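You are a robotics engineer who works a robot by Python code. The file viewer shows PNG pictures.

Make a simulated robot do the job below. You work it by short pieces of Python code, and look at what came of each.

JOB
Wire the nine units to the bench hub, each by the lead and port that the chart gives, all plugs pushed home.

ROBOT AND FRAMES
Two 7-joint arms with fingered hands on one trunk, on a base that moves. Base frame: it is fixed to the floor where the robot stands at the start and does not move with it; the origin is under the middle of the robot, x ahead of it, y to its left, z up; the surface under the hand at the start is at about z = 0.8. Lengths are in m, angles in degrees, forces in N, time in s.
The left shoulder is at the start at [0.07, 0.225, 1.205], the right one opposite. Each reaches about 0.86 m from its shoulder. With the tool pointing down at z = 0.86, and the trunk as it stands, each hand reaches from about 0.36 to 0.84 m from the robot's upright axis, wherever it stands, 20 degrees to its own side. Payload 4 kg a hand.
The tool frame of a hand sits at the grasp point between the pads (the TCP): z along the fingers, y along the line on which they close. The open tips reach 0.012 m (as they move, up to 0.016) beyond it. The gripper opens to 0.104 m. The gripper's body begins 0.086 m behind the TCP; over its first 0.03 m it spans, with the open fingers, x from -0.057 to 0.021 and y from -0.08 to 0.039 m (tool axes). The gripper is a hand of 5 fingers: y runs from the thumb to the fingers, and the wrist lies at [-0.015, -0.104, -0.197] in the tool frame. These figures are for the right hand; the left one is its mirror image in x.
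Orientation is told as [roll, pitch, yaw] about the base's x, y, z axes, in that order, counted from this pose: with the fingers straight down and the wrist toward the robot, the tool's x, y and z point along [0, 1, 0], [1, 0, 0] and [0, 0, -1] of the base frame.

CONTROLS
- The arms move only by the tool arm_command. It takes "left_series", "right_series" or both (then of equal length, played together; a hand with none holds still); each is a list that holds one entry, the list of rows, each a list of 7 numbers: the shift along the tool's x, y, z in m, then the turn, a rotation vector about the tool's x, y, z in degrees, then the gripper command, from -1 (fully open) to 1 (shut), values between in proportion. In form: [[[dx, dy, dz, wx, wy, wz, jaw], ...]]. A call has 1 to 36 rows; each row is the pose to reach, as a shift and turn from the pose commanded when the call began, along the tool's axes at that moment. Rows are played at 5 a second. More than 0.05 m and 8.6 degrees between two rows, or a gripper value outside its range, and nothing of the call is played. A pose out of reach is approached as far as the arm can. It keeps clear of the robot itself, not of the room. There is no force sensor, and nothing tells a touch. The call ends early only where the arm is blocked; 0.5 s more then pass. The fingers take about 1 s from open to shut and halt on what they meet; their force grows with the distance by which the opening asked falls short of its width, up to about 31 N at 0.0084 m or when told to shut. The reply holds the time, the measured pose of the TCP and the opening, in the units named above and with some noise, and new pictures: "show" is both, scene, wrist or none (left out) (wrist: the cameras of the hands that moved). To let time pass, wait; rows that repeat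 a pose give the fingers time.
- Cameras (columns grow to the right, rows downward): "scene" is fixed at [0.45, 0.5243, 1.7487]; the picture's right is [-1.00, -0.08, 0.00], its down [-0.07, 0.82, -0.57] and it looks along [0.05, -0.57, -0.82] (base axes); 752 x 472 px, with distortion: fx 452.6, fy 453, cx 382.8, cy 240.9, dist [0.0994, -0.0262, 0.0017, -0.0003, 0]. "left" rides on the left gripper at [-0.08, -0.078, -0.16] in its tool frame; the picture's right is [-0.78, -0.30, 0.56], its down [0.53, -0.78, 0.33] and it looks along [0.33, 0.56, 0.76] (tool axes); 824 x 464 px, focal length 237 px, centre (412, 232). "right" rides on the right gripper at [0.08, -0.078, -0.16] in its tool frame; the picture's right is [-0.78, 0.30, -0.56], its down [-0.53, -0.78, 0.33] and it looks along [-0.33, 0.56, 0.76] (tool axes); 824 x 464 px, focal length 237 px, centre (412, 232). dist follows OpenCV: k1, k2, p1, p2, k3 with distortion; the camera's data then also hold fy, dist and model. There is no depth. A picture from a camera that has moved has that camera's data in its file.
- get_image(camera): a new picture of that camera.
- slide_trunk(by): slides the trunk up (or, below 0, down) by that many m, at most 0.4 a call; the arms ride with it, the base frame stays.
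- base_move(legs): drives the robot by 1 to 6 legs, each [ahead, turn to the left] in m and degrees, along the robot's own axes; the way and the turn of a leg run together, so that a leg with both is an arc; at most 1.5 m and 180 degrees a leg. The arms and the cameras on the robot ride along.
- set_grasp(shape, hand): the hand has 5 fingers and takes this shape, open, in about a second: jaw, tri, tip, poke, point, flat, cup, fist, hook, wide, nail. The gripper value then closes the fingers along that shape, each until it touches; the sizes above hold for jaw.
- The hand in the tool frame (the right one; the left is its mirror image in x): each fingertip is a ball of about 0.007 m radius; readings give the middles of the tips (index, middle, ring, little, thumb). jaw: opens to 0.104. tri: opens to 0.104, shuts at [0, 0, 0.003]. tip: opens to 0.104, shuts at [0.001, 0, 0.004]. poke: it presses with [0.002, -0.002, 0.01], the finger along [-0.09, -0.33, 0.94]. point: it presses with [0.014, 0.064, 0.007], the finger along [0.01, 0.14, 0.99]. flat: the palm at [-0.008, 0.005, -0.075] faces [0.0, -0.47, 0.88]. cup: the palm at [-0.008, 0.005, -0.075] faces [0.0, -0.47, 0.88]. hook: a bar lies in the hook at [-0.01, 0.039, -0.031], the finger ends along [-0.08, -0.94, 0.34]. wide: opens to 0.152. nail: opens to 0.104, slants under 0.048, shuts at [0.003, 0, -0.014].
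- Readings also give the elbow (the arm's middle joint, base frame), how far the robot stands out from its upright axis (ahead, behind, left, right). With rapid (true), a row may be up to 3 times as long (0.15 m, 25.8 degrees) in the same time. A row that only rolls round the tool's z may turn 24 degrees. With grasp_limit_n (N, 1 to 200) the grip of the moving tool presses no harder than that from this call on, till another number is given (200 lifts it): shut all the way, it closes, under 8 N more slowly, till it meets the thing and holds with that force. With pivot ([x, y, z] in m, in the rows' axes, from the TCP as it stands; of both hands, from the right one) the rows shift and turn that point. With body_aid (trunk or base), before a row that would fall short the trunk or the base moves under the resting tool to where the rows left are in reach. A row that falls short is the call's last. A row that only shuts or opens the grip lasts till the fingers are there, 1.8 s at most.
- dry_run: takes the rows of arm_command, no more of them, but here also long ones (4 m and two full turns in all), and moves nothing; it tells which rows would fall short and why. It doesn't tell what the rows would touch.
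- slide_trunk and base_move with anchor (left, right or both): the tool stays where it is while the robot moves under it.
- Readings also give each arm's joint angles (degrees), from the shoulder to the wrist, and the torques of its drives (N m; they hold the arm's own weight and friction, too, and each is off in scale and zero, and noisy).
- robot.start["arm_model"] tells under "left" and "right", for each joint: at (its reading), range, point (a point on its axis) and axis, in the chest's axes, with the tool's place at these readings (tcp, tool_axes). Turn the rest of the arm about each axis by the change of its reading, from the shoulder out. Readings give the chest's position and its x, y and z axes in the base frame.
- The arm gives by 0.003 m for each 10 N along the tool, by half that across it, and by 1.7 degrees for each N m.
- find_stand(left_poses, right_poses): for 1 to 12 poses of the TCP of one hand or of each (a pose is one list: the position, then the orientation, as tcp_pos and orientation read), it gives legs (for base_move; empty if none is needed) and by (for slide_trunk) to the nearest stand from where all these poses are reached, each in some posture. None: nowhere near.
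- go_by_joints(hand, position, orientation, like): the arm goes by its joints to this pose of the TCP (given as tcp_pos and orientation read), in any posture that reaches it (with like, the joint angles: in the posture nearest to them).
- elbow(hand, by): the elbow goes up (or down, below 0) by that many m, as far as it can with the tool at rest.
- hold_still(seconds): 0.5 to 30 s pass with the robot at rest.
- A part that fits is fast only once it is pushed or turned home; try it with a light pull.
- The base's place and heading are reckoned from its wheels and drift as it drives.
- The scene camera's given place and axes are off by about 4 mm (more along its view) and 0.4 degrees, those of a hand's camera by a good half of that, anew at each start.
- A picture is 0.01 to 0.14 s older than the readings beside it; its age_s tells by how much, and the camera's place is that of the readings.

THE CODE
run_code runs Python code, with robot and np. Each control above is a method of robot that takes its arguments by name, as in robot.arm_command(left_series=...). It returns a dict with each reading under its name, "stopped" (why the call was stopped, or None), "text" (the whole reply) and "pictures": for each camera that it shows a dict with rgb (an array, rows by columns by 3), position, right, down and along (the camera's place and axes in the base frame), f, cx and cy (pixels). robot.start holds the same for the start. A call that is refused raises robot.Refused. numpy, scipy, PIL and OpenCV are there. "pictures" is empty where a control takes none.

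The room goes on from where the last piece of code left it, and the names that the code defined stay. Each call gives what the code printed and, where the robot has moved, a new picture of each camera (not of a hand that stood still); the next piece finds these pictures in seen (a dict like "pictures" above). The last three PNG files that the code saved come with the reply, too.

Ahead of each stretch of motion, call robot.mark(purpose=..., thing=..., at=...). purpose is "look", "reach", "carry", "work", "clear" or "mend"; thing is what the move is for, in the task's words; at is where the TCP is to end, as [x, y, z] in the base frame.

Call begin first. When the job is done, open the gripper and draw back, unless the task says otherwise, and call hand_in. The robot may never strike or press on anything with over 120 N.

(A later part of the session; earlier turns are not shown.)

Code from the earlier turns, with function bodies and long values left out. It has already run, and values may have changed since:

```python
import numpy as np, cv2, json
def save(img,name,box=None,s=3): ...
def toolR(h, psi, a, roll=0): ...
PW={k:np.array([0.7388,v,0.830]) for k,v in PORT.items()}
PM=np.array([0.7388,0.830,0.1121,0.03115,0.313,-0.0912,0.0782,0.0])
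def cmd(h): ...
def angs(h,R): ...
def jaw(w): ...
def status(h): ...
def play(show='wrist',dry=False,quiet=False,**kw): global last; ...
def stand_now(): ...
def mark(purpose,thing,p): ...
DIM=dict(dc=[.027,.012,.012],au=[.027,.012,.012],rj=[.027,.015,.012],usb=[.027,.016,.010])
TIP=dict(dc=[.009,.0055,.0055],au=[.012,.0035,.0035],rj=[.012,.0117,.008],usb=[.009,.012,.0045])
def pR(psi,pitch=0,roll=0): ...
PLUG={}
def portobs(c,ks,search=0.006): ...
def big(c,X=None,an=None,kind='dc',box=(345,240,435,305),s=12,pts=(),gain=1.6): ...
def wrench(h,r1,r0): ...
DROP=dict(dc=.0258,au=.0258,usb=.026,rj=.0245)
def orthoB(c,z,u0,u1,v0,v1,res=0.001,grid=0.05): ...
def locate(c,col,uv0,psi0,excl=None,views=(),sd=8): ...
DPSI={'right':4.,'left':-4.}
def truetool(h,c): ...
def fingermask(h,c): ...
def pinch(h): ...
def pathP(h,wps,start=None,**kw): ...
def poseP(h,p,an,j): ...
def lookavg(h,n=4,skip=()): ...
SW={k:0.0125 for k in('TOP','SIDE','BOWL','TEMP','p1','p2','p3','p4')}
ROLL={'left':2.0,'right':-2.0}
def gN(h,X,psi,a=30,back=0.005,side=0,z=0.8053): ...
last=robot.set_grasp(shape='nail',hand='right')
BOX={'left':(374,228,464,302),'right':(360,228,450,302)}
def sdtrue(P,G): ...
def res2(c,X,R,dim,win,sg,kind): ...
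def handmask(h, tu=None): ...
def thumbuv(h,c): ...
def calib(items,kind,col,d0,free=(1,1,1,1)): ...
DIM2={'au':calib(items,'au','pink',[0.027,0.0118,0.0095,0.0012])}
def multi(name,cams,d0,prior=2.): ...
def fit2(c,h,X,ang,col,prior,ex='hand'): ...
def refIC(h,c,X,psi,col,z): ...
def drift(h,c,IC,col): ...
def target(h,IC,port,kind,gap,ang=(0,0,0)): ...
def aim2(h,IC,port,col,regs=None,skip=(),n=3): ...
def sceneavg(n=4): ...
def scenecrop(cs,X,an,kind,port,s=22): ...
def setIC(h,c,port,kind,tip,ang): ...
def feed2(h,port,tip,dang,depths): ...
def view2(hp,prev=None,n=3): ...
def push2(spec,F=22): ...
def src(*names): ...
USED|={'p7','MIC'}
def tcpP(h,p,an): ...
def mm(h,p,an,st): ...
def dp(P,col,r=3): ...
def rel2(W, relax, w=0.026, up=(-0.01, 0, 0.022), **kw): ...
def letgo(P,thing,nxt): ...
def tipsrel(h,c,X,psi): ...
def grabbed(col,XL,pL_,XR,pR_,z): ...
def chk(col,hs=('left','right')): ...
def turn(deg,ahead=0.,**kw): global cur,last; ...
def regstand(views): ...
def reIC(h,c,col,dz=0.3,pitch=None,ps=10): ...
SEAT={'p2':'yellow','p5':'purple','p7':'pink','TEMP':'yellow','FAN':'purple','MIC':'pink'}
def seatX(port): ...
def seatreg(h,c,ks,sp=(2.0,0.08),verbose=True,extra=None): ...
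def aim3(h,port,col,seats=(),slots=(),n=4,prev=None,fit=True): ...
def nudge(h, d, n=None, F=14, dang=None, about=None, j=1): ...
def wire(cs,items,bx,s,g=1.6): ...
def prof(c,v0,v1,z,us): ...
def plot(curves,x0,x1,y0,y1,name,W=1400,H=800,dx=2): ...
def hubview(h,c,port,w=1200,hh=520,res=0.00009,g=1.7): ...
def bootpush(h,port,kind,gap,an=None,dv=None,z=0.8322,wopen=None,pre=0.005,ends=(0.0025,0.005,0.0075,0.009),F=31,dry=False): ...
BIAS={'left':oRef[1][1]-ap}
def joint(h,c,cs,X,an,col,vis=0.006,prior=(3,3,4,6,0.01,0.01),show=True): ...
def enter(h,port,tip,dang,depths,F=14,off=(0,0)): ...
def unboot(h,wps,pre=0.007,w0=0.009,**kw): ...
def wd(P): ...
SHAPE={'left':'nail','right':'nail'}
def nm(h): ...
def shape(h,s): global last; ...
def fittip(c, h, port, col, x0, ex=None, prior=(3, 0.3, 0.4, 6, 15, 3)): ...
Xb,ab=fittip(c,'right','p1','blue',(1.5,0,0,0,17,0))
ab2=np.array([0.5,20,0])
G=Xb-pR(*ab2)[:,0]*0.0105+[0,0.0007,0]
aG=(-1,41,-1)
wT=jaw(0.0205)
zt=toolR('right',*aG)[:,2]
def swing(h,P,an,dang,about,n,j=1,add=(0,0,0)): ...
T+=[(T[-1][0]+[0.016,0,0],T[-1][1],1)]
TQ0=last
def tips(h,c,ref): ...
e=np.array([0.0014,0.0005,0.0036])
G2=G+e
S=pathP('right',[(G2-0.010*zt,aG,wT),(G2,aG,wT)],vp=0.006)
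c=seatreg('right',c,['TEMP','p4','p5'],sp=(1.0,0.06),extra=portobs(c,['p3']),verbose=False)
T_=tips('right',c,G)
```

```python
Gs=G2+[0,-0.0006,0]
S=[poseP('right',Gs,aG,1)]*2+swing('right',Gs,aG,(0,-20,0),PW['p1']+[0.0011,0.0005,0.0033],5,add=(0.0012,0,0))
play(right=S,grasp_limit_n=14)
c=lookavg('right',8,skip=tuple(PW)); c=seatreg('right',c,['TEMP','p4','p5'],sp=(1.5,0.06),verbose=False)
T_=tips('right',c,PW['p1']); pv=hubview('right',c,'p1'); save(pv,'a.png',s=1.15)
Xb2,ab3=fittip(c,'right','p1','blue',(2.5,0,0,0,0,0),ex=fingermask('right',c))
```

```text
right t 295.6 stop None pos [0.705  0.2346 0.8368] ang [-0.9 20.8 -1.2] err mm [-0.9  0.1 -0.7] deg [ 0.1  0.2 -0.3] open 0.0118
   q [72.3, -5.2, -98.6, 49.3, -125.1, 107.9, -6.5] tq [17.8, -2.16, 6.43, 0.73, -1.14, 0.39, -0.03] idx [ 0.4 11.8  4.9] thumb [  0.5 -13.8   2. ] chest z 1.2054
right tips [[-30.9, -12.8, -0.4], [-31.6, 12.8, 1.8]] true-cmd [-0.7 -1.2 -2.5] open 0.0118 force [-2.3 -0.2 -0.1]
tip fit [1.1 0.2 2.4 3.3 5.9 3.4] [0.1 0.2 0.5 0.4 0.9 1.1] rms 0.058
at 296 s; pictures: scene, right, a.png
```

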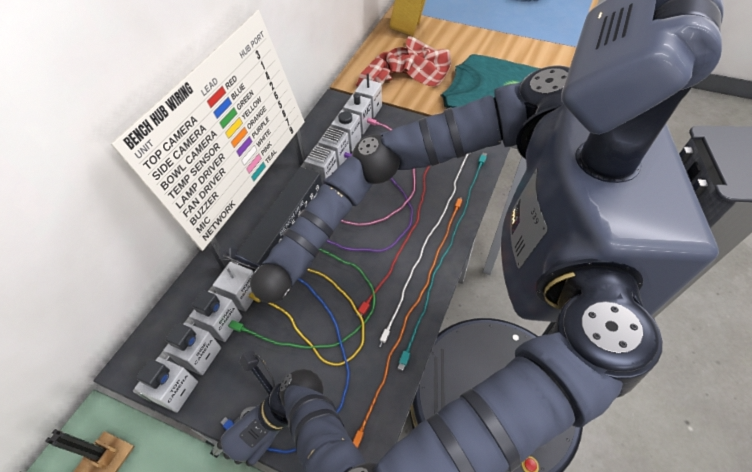

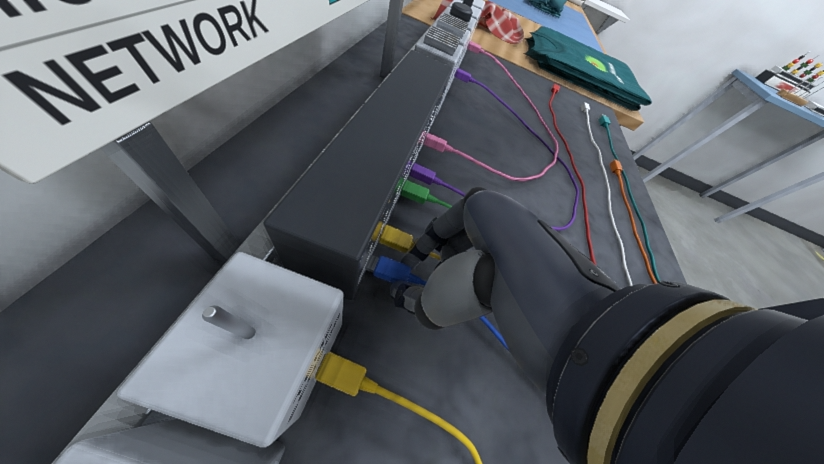

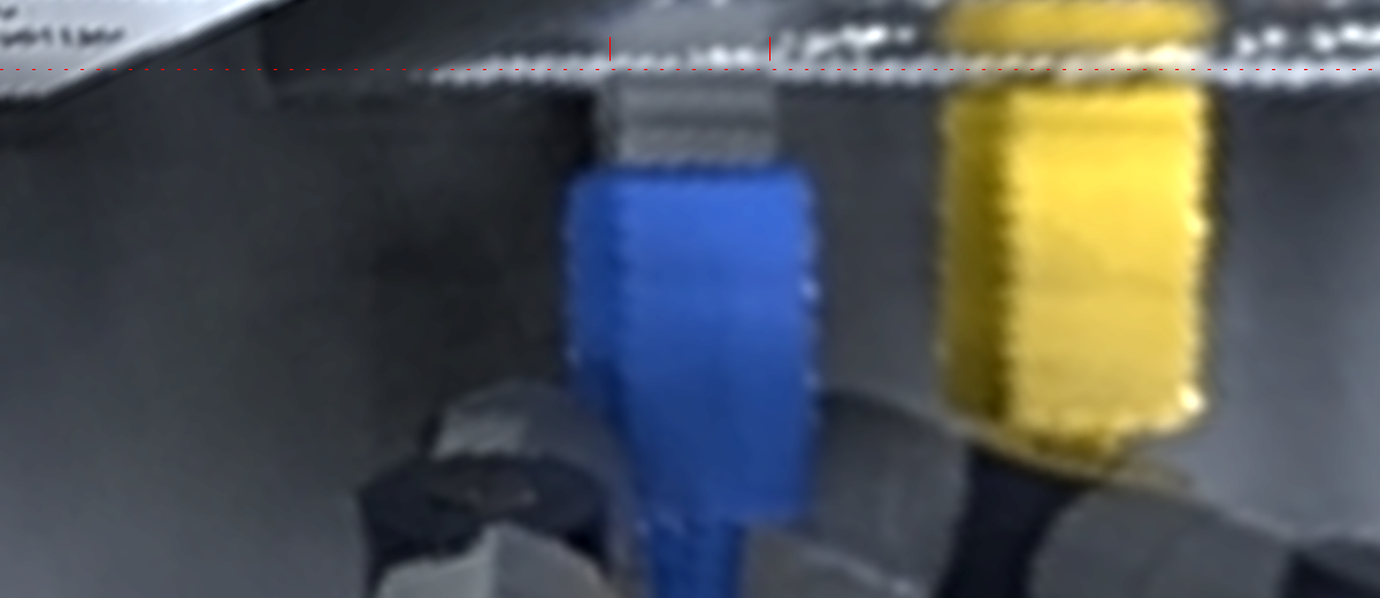

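```python
mark('work','blue lead, hub port 1',cmd('right')[0]+[0.014,0,0])
nudge('right',(7.0,0,0.0),n=4,F=22,dang=(-1,0,-3),about=pinch('right'))
c=lookavg('right',6,skip=tuple(PW)); c=seatreg('right',c,['TEMP','p4','p5'],sp=(1.5,0.06),verbose=False)
T_=tips('right',c,PW['p1']); pv2=hubview('right',c,'p1'); save(np.vstack([pv,pv2]),'a.png',s=1.15); pv=pv2
```

```text
right tips [[-27.8, -12.2, 0.2], [-28.4, 12.2, 0.2]] true-cmd [-4.4 -0.5 -2.6] open 0.0107 force [-11.4  -0.6  -0.1]
at 297 s; pictures: scene, right, a.png
```

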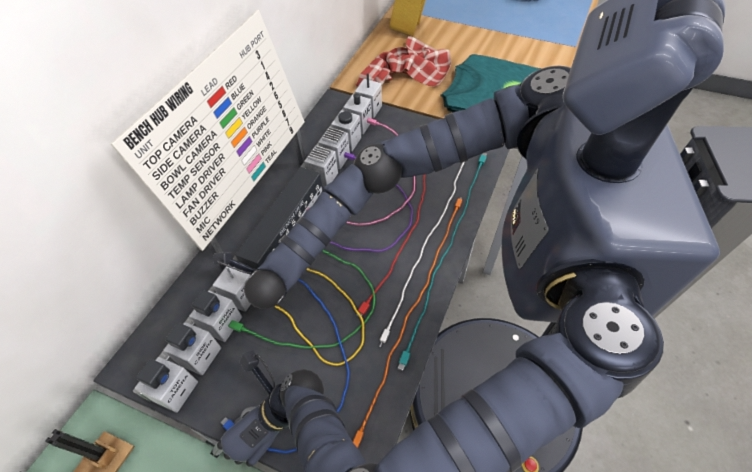

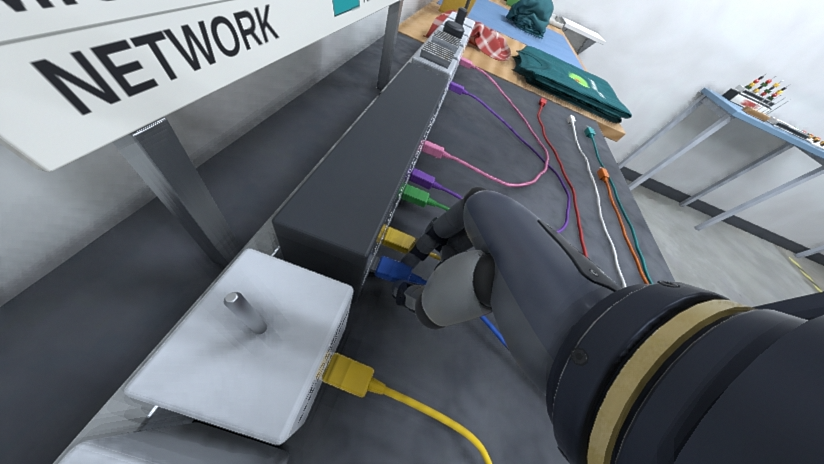

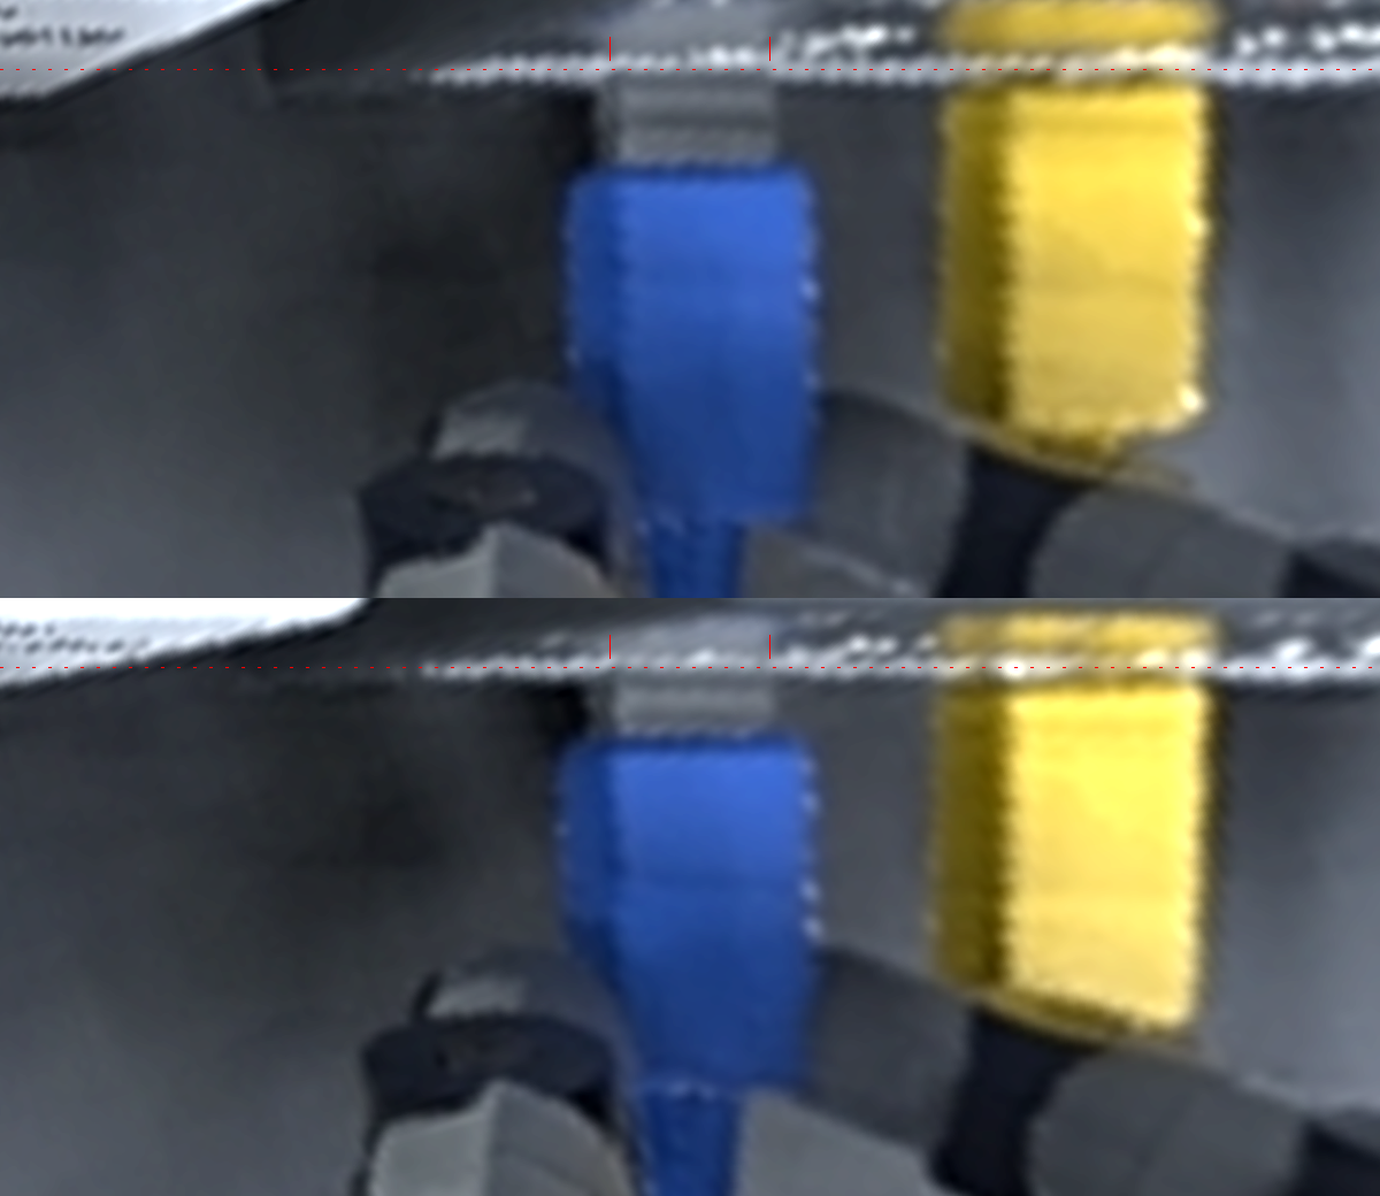

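```python
nudge('right',(3.5,0.3,1.0),n=3,F=26)
c=lookavg('right',6,skip=tuple(PW)); c=seatreg('right',c,['TEMP','p4','p5'],sp=(1.5,0.06),verbose=False)
T_=tips('right',c,PW['p1']); pv2=hubview('right',c,'p1'); save(np.vstack([pv,pv2]),'a.png',s=1.15); pv=pv2; status('right')
```

```text
right tips [[-26.6, -12.1, 3.6], [-29.3, 11.7, 2.4]] true-cmd [-6.8  0.1 -1.9] open 0.0102 force [-16.   -0.9  -0.2]
right t 297.4 stop None pos [0.7097 0.2366 0.8383] ang [-1.3 20.5 -4.4] err mm [-6.7  1.6 -0.1] deg [-0.1  0.5  0.3] open 0.0102
   q [72.2, -9.8, -100.0, 40.3, -125.1, 108.1, -10.9] tq [21.58, 0.97, 4.08, -1.54, -4.29, -0.76, 0.23] idx [ 1.1 12.8  3.4] thumb [ -1.7 -11.    1.6] chest z 1.2064
at 297 s; pictures: scene, a.png
```

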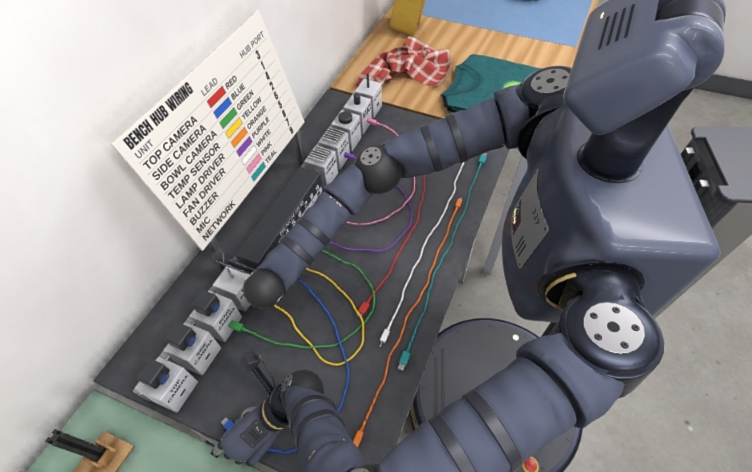

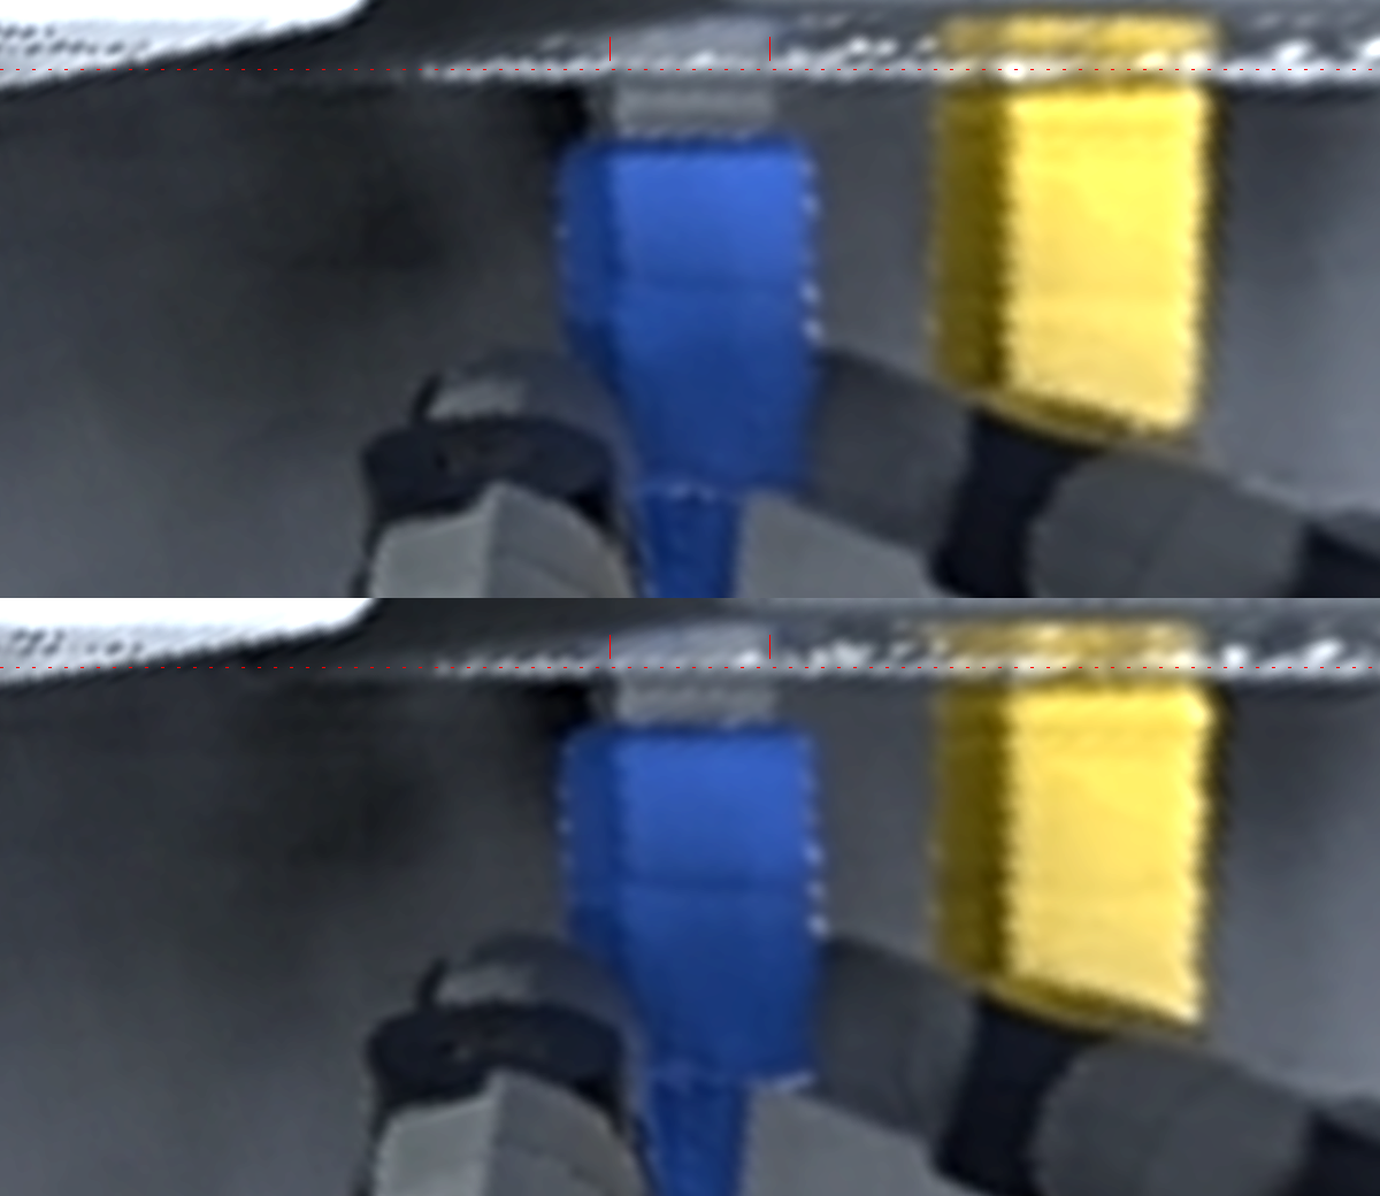

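```python
h='right'; p0=pinch(h); a0=np.array(angs(h,cmd(h)[1])); print(np.round(p0,4),np.round(a0,1))
w=jaw(0.019); uB=0.7381-0.005-0.0278-0.0078; vB=PW['p1'][1]+0.0003; aB=(-2,25,-4); zB=0.8346
s0=poseP(h,p0-[0.0055,0,0],a0,1); s1=poseP(h,p0-[0.0062,0,0],a0,w)
S=[s0,s1]+pathP(h,[((uB,vB,zB+0.001),aB,w),((uB,vB,zB),aB,jaw(0.010))],start=s1,vp=0.008,va=4)
play(right=S,grasp_limit_n=20,quiet=True); TQ0=last
c=lookavg('right',6,skip=tuple(PW)); c=seatreg('right',c,['TEMP','p4','p5'],sp=(1.5,0.06),verbose=False)
T_=tips('right',c,PW['p1']); pv2=hubview('right',c,'p1'); save(np.vstack([pv,pv2]),'a.png',s=1.15); pv=pv2
```

```text
[0.7195 0.2347 0.8359] [-1.6 21.  -4.3]
right tips [[-41.5, -9.4, 2.0], [-42.0, 7.2, 2.6]] true-cmd [-0.  -1.9 -1.5] open 0.0104 force [0. 0. 0.]
at 300 s; pictures: scene, right, a.png
```

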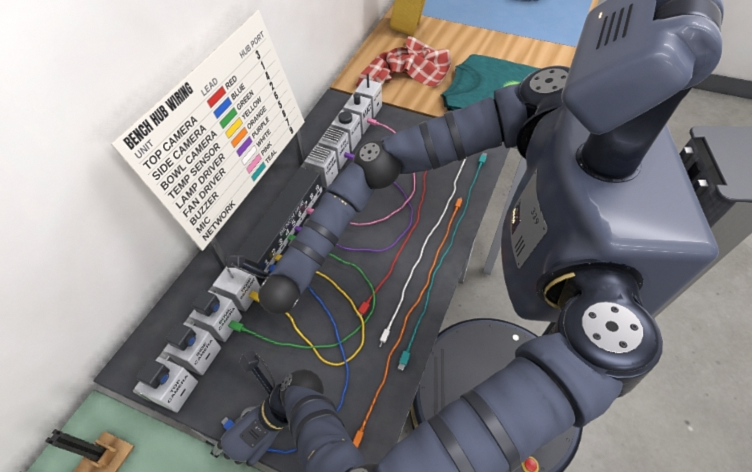

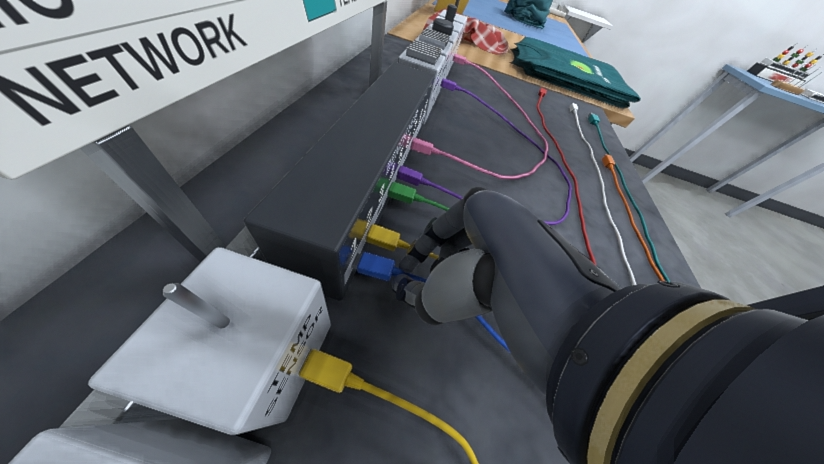

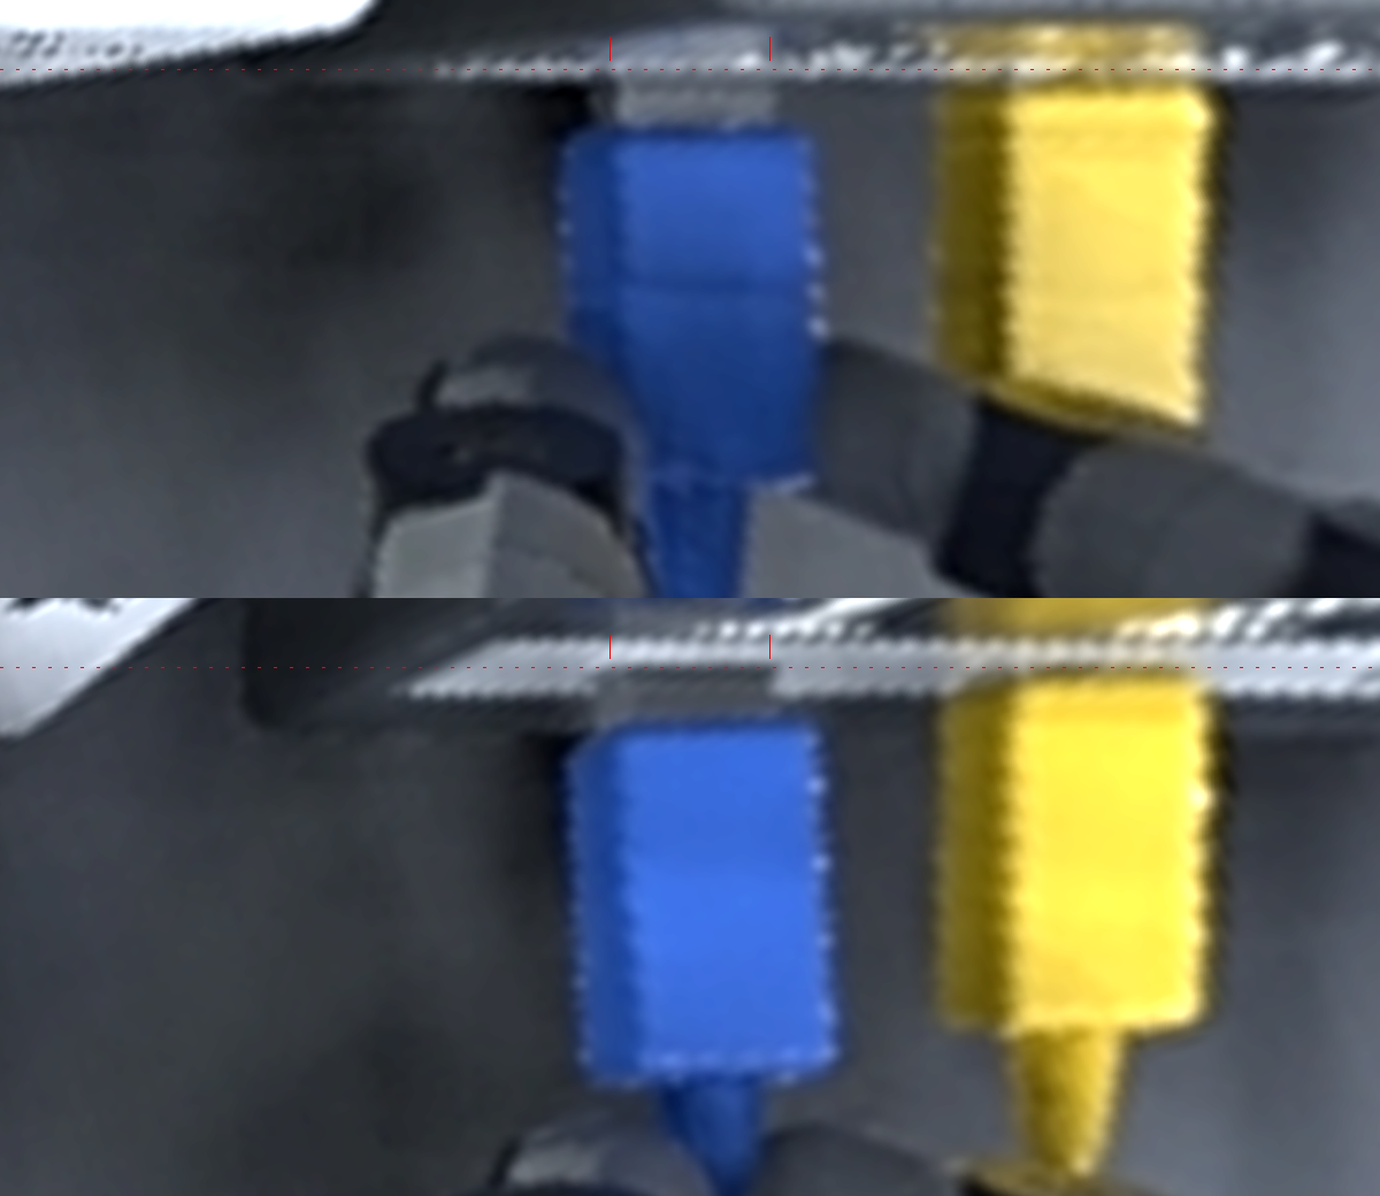

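```python
vB2,zB2=vB+0.0012,zB-0.0012
S=[poseP(h,(uB+0.0005,vB2,zB2),aB,jaw(0.008)),poseP(h,(uB+0.0005,vB2,zB2),aB,1)]+[poseP(h,(uB+e_,vB2,zB2),aB,1) for e_ in(0.0035,0.0065,0.0095,0.0125,0.0145)]
play(right=S,grasp_limit_n=31,quiet=True)
c=lookavg('right',6,skip=tuple(PW)); c=seatreg('right',c,['TEMP','p4','p5'],sp=(1.5,0.06),verbose=False)
T_=tips('right',c,PW['p1']); pv2=hubview('right',c,'p1'); save(np.vstack([pv,pv2]),'a.png',s=1.15); pv=pv2
```

```text
right tips [[-35.9, -6.9, 1.0], [-35.7, 8.4, 0.4]] true-cmd [-8.1 -0.3 -1.8] open 0.0052 force [-19.5  -2.   -0.1]
at 302 s; pictures: scene, right, a.png
```

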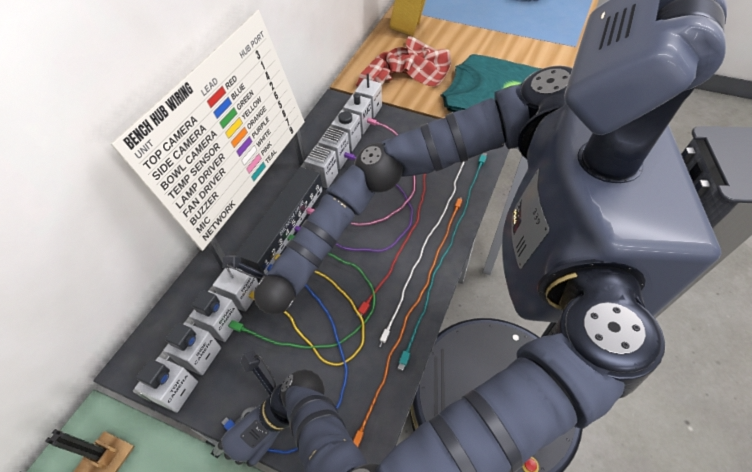

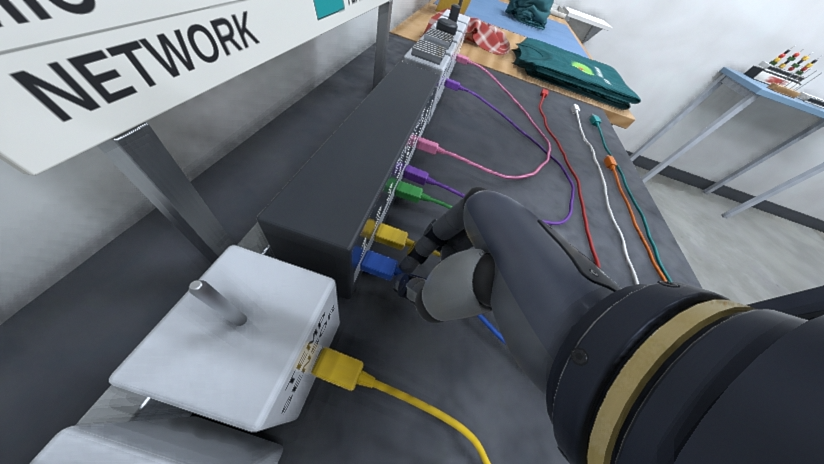

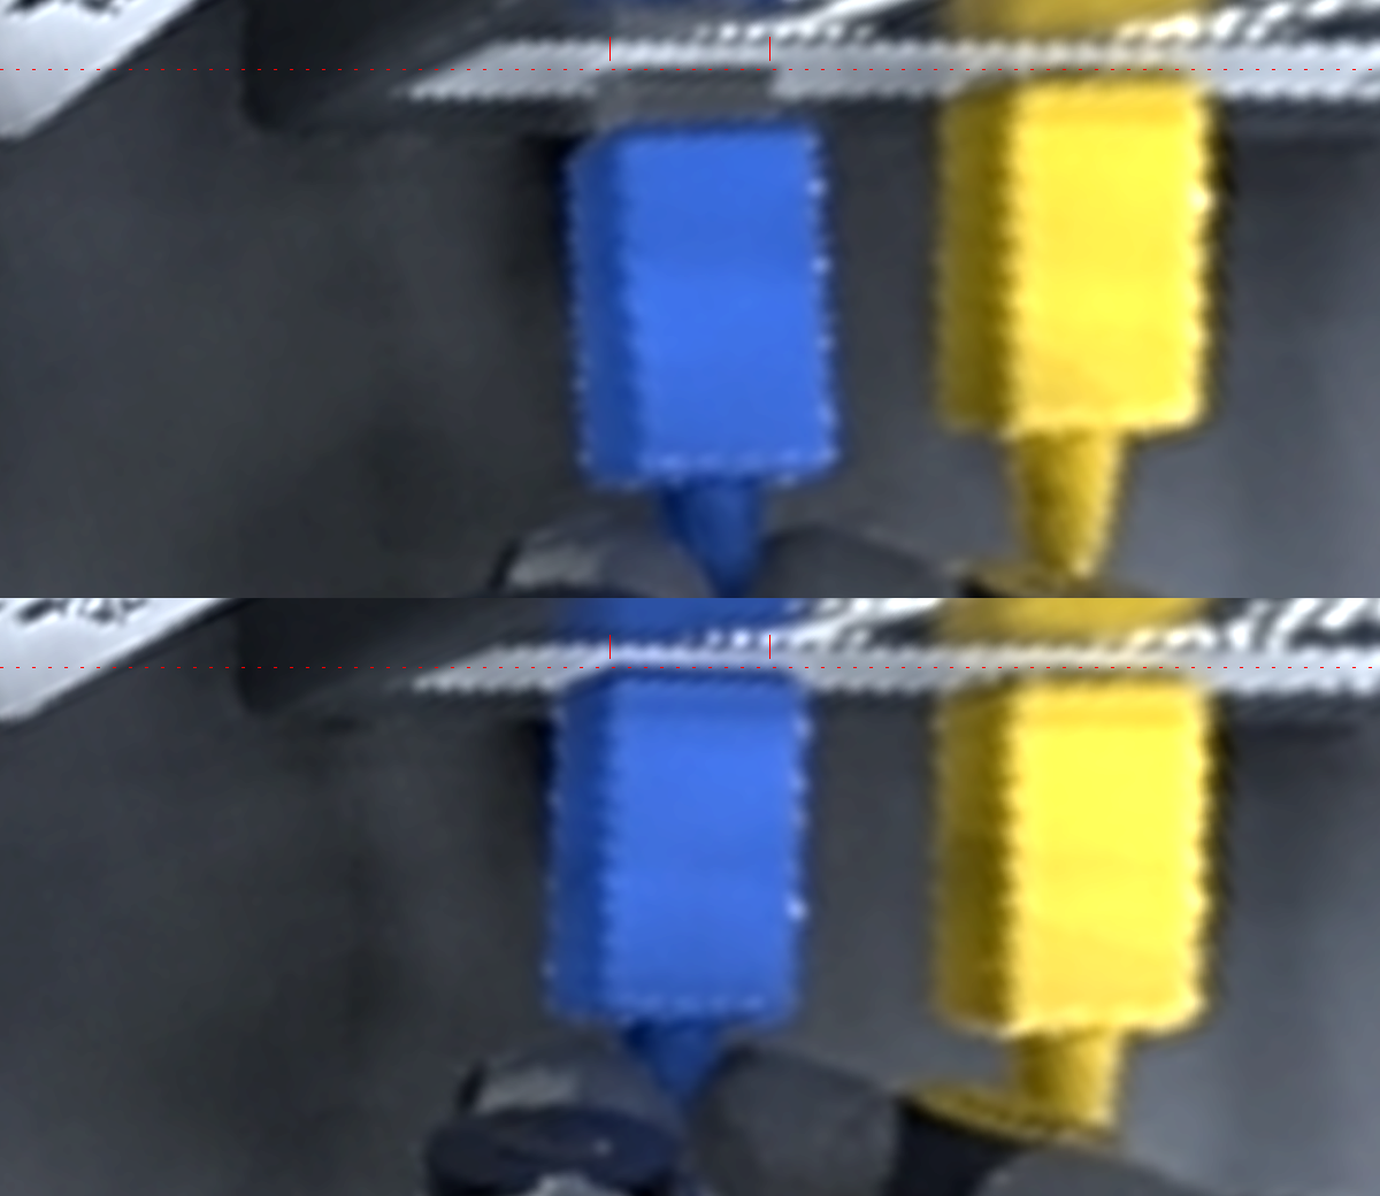

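```python
USED.add('p1'); SEAT['p1']='blue'
s0=stand_now(); print(np.round(s0,3))
for hd in(3,6,8,10,12):
    st=(s0[0],s0[1],hd,s0[3])
    print(hd,'redL',[(v,mm('left',*gN('left',(0.475,v),88,a=a_),st)[0]) for v,a_ in((0.105,30),(0.12,30),(0.105,24),(0.12,24))],
          'p3',[mm('right',PW['p3']+[du,0,dz],(ps,25,-2),st)[0] for du,dz,ps in((-0.035,0,-2),(-0.12,-0.024,-2),(-0.12,-0.024,5))],
          'SIDE',mm('left',PW['SIDE']+[-0.03,0,0],(4,30,2),st)[0],'TOP',mm('left',PW['TOP']+[-0.03,0,0],(4,30,2),st)[0],'redR',mm('right',(0.498,-0.378,0.807),(-90,25,-2),st)[0],mm('right',(0.49,-0.50,0.86),(-90,25,-2),st)[0])
cs=sceneavg(); save(orthoB(cs,0.804,0.30,0.80,-0.48,0.62,res=0.0007),'s.png',s=1)
rR,aR_=locate(cs,'red',(0.498,-0.398),-89); rL,aL_=locate(cs,'red',(0.495,0.233),85)
```

```text
[ 0.112  0.101 19.104  1.206]
3 redL [(0.105, 9.0), (0.12, 11.6), (0.105, 13.2), (0.12, 15.7)] p3 [2.8, 5.8, 8.2] SIDE 23.8 TOP 20.7 redR 17.2 13.1
6 redL [(0.105, 4.5), (0.12, 7.5), (0.105, 9.0), (0.12, 11.6)] p3 [7.5, 8.9, 11.1] SIDE 24.5 TOP 21.6 redR 17.3 12.9
8 redL [(0.105, 1.6), (0.12, 4.5), (0.105, 6.2), (0.12, 8.8)] p3 [10.4, 10.9, 13.0] SIDE 25.0 TOP 22.3 redR 17.5 12.9
10 redL [(0.105, -1), (0.12, 1.6), (0.105, 3.1), (0.12, 6.0)] p3 [13.1, 13.0, 14.9] SIDE 25.4 TOP 22.9 redR 17.7 13.0
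12 redL [(0.105, -1), (0.12, -1), (0.105, 0.2), (0.12, 3.0)] p3 [15.4, 14.3, 15.4] SIDE 25.9 TOP 23.5 redR 18.0 13.3
red [ 0.5016 -0.4102  0.8051] -115.6 [0.75 0.58 1.95] 0.2
red [0.494  0.2371 0.8051] 78.9 [0.4  0.25 1.09] 0.122
at 302 s; pictures: s.png
```

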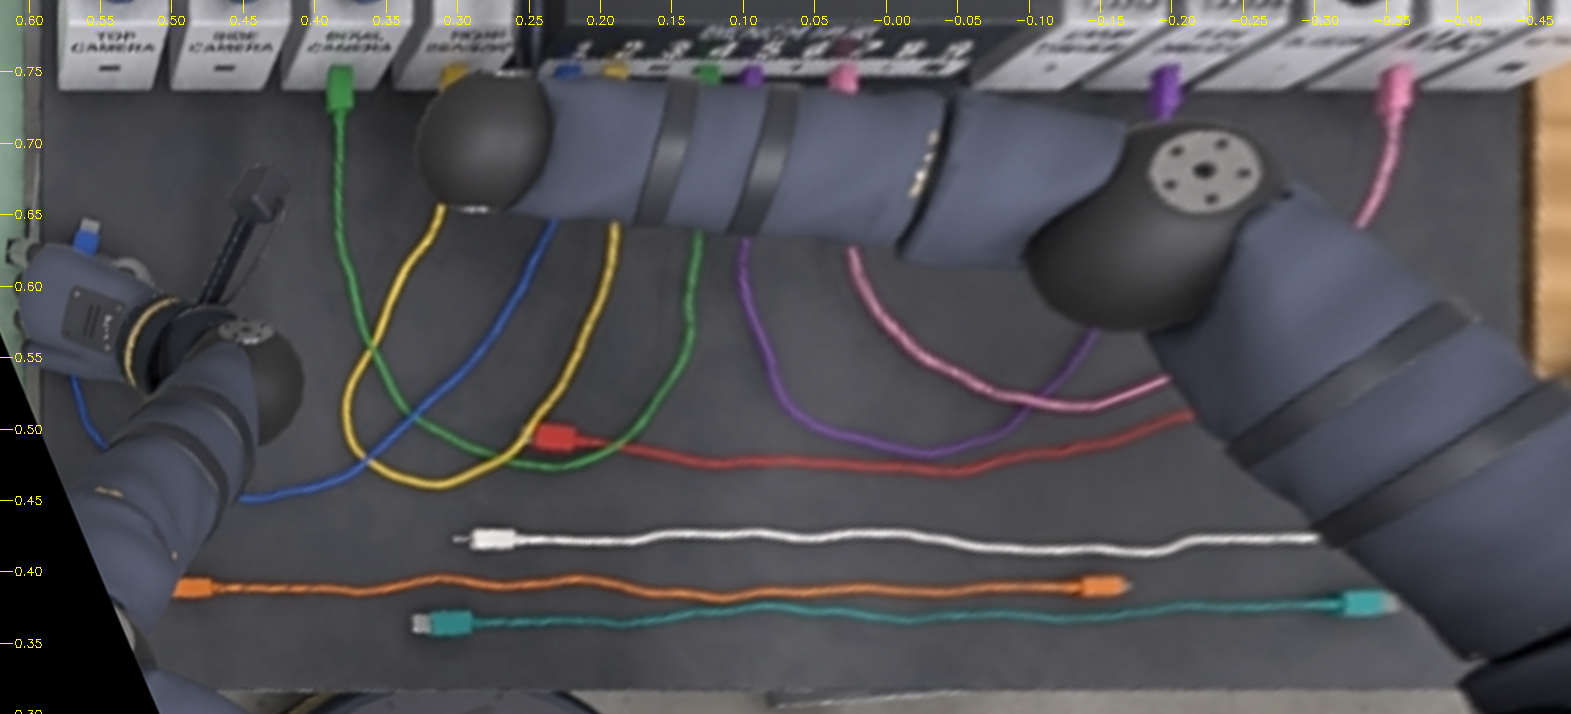

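```python
cs=sceneavg(4)
save(cs['rgb'],'s.png',s=1.9)
o=orthoB(cs,0.803,0.30,0.78,-0.50,0.64,res=0.0008)
save(np.clip(o*1.3,0,255).astype(np.uint8),'o.png',s=1)
cl=lookavg('left',2); cr=lookavg('right',2)
save(np.vstack([cl['rgb'],cr['rgb']]),'w.png',s=1.3)
print(DIM,DIM2,TIP,SW,BOX,DPSI,ROLL,SHAPE,[ (h,nm(h)) for h in('left','right')],USED,SEAT,BIAS,DROP,PM)
print({k:(np.round(v['X'],3).tolist(),v.get('moved')) for k,v in PLUG.items()})
print(np.round(stand_now(),4))
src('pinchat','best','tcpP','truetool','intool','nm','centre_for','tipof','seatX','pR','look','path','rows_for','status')
```

```text
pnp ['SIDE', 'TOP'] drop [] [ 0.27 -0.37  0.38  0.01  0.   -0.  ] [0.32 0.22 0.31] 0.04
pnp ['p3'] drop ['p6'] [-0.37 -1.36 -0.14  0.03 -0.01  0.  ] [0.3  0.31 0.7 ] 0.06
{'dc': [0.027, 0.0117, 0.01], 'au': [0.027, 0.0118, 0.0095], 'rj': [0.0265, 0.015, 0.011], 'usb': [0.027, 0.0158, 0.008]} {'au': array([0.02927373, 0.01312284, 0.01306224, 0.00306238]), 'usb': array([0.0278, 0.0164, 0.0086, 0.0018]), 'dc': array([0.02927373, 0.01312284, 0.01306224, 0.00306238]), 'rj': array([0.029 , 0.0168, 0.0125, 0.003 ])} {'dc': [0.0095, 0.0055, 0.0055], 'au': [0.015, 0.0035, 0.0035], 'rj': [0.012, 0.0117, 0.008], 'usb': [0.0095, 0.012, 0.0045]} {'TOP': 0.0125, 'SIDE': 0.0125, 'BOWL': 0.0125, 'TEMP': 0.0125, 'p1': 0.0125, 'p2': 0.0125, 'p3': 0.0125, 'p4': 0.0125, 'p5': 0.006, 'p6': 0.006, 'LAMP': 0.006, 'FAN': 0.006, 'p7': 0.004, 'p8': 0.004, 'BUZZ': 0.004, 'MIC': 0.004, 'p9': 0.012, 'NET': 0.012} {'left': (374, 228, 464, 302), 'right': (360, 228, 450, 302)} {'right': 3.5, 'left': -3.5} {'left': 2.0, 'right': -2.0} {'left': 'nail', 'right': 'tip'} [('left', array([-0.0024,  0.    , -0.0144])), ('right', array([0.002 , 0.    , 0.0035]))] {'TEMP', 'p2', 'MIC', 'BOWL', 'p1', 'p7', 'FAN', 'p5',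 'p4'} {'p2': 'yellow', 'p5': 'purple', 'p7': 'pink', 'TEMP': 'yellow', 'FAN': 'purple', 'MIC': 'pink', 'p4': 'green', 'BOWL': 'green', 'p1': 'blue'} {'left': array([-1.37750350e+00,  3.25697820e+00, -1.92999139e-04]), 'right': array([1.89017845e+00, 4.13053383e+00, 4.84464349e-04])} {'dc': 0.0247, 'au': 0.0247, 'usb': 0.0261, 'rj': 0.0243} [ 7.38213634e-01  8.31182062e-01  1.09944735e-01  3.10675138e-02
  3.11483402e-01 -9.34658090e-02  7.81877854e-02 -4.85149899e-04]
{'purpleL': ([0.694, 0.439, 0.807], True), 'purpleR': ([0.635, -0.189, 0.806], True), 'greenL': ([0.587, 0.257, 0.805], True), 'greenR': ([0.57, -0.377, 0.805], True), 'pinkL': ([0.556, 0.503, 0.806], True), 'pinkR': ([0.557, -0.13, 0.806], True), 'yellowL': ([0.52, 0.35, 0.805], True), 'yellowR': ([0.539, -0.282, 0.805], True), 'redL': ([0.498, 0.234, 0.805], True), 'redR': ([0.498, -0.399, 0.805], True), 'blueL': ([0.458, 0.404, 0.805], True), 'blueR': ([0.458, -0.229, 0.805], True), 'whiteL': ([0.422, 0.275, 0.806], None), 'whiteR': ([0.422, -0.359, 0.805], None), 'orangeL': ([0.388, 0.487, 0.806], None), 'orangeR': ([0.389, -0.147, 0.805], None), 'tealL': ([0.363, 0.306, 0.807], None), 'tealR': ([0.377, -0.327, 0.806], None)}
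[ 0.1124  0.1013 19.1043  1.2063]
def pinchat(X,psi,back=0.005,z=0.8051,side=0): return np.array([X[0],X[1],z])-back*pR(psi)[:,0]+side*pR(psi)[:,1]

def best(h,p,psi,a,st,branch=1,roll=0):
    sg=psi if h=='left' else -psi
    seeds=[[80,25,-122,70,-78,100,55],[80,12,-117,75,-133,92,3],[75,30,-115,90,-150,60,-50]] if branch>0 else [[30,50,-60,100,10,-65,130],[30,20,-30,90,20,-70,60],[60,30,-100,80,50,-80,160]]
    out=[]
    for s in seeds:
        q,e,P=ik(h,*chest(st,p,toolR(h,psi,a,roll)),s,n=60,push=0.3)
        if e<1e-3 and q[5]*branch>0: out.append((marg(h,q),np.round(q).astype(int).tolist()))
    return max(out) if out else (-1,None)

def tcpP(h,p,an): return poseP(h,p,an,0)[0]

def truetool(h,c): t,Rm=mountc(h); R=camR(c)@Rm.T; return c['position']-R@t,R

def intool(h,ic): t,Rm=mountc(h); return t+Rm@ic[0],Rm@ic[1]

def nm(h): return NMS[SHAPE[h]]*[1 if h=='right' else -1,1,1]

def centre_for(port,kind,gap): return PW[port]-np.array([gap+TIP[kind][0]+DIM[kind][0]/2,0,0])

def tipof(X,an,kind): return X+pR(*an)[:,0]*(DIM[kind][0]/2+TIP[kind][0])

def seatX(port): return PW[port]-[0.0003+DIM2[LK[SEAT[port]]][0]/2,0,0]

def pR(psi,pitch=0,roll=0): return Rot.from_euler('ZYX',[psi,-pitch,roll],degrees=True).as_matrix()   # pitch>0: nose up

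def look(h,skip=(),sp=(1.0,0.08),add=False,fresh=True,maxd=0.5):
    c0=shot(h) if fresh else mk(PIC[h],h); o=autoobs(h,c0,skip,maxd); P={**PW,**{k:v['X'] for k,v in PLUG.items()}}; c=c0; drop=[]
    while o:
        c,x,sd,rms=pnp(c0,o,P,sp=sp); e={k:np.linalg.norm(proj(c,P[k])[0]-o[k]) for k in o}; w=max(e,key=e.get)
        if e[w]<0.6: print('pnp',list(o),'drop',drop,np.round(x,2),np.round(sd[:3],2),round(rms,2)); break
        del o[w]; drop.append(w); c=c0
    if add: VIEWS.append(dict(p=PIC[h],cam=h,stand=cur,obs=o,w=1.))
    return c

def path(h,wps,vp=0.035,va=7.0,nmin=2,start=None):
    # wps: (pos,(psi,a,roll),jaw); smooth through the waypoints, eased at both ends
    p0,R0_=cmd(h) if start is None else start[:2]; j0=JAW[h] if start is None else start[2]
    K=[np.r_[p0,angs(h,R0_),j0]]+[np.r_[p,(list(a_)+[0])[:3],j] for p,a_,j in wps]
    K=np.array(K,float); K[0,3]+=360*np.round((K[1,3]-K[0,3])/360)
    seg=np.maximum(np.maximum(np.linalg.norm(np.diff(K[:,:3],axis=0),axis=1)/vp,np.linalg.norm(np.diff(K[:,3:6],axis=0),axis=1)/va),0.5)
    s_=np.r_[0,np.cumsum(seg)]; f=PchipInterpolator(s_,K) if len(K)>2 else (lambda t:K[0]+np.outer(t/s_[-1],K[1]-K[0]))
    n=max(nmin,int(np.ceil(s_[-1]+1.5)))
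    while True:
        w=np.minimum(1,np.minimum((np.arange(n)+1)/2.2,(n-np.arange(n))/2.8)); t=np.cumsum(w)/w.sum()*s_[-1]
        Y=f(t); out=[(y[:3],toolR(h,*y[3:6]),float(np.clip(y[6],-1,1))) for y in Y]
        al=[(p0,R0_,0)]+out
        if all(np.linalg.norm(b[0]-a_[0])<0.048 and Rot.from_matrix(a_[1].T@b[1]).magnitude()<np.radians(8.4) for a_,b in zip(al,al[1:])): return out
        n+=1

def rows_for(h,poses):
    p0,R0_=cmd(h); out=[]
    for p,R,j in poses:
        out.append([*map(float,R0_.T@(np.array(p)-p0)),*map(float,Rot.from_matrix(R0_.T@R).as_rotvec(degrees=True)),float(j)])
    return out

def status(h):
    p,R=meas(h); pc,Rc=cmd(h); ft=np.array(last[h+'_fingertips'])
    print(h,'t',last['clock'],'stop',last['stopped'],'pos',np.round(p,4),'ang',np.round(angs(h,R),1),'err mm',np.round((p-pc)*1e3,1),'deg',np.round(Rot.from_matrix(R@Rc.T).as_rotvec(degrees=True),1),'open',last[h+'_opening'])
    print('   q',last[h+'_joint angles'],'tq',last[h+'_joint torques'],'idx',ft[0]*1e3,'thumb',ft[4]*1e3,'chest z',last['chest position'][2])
at 302 s; pictures: s.png, o.png, w.png
```

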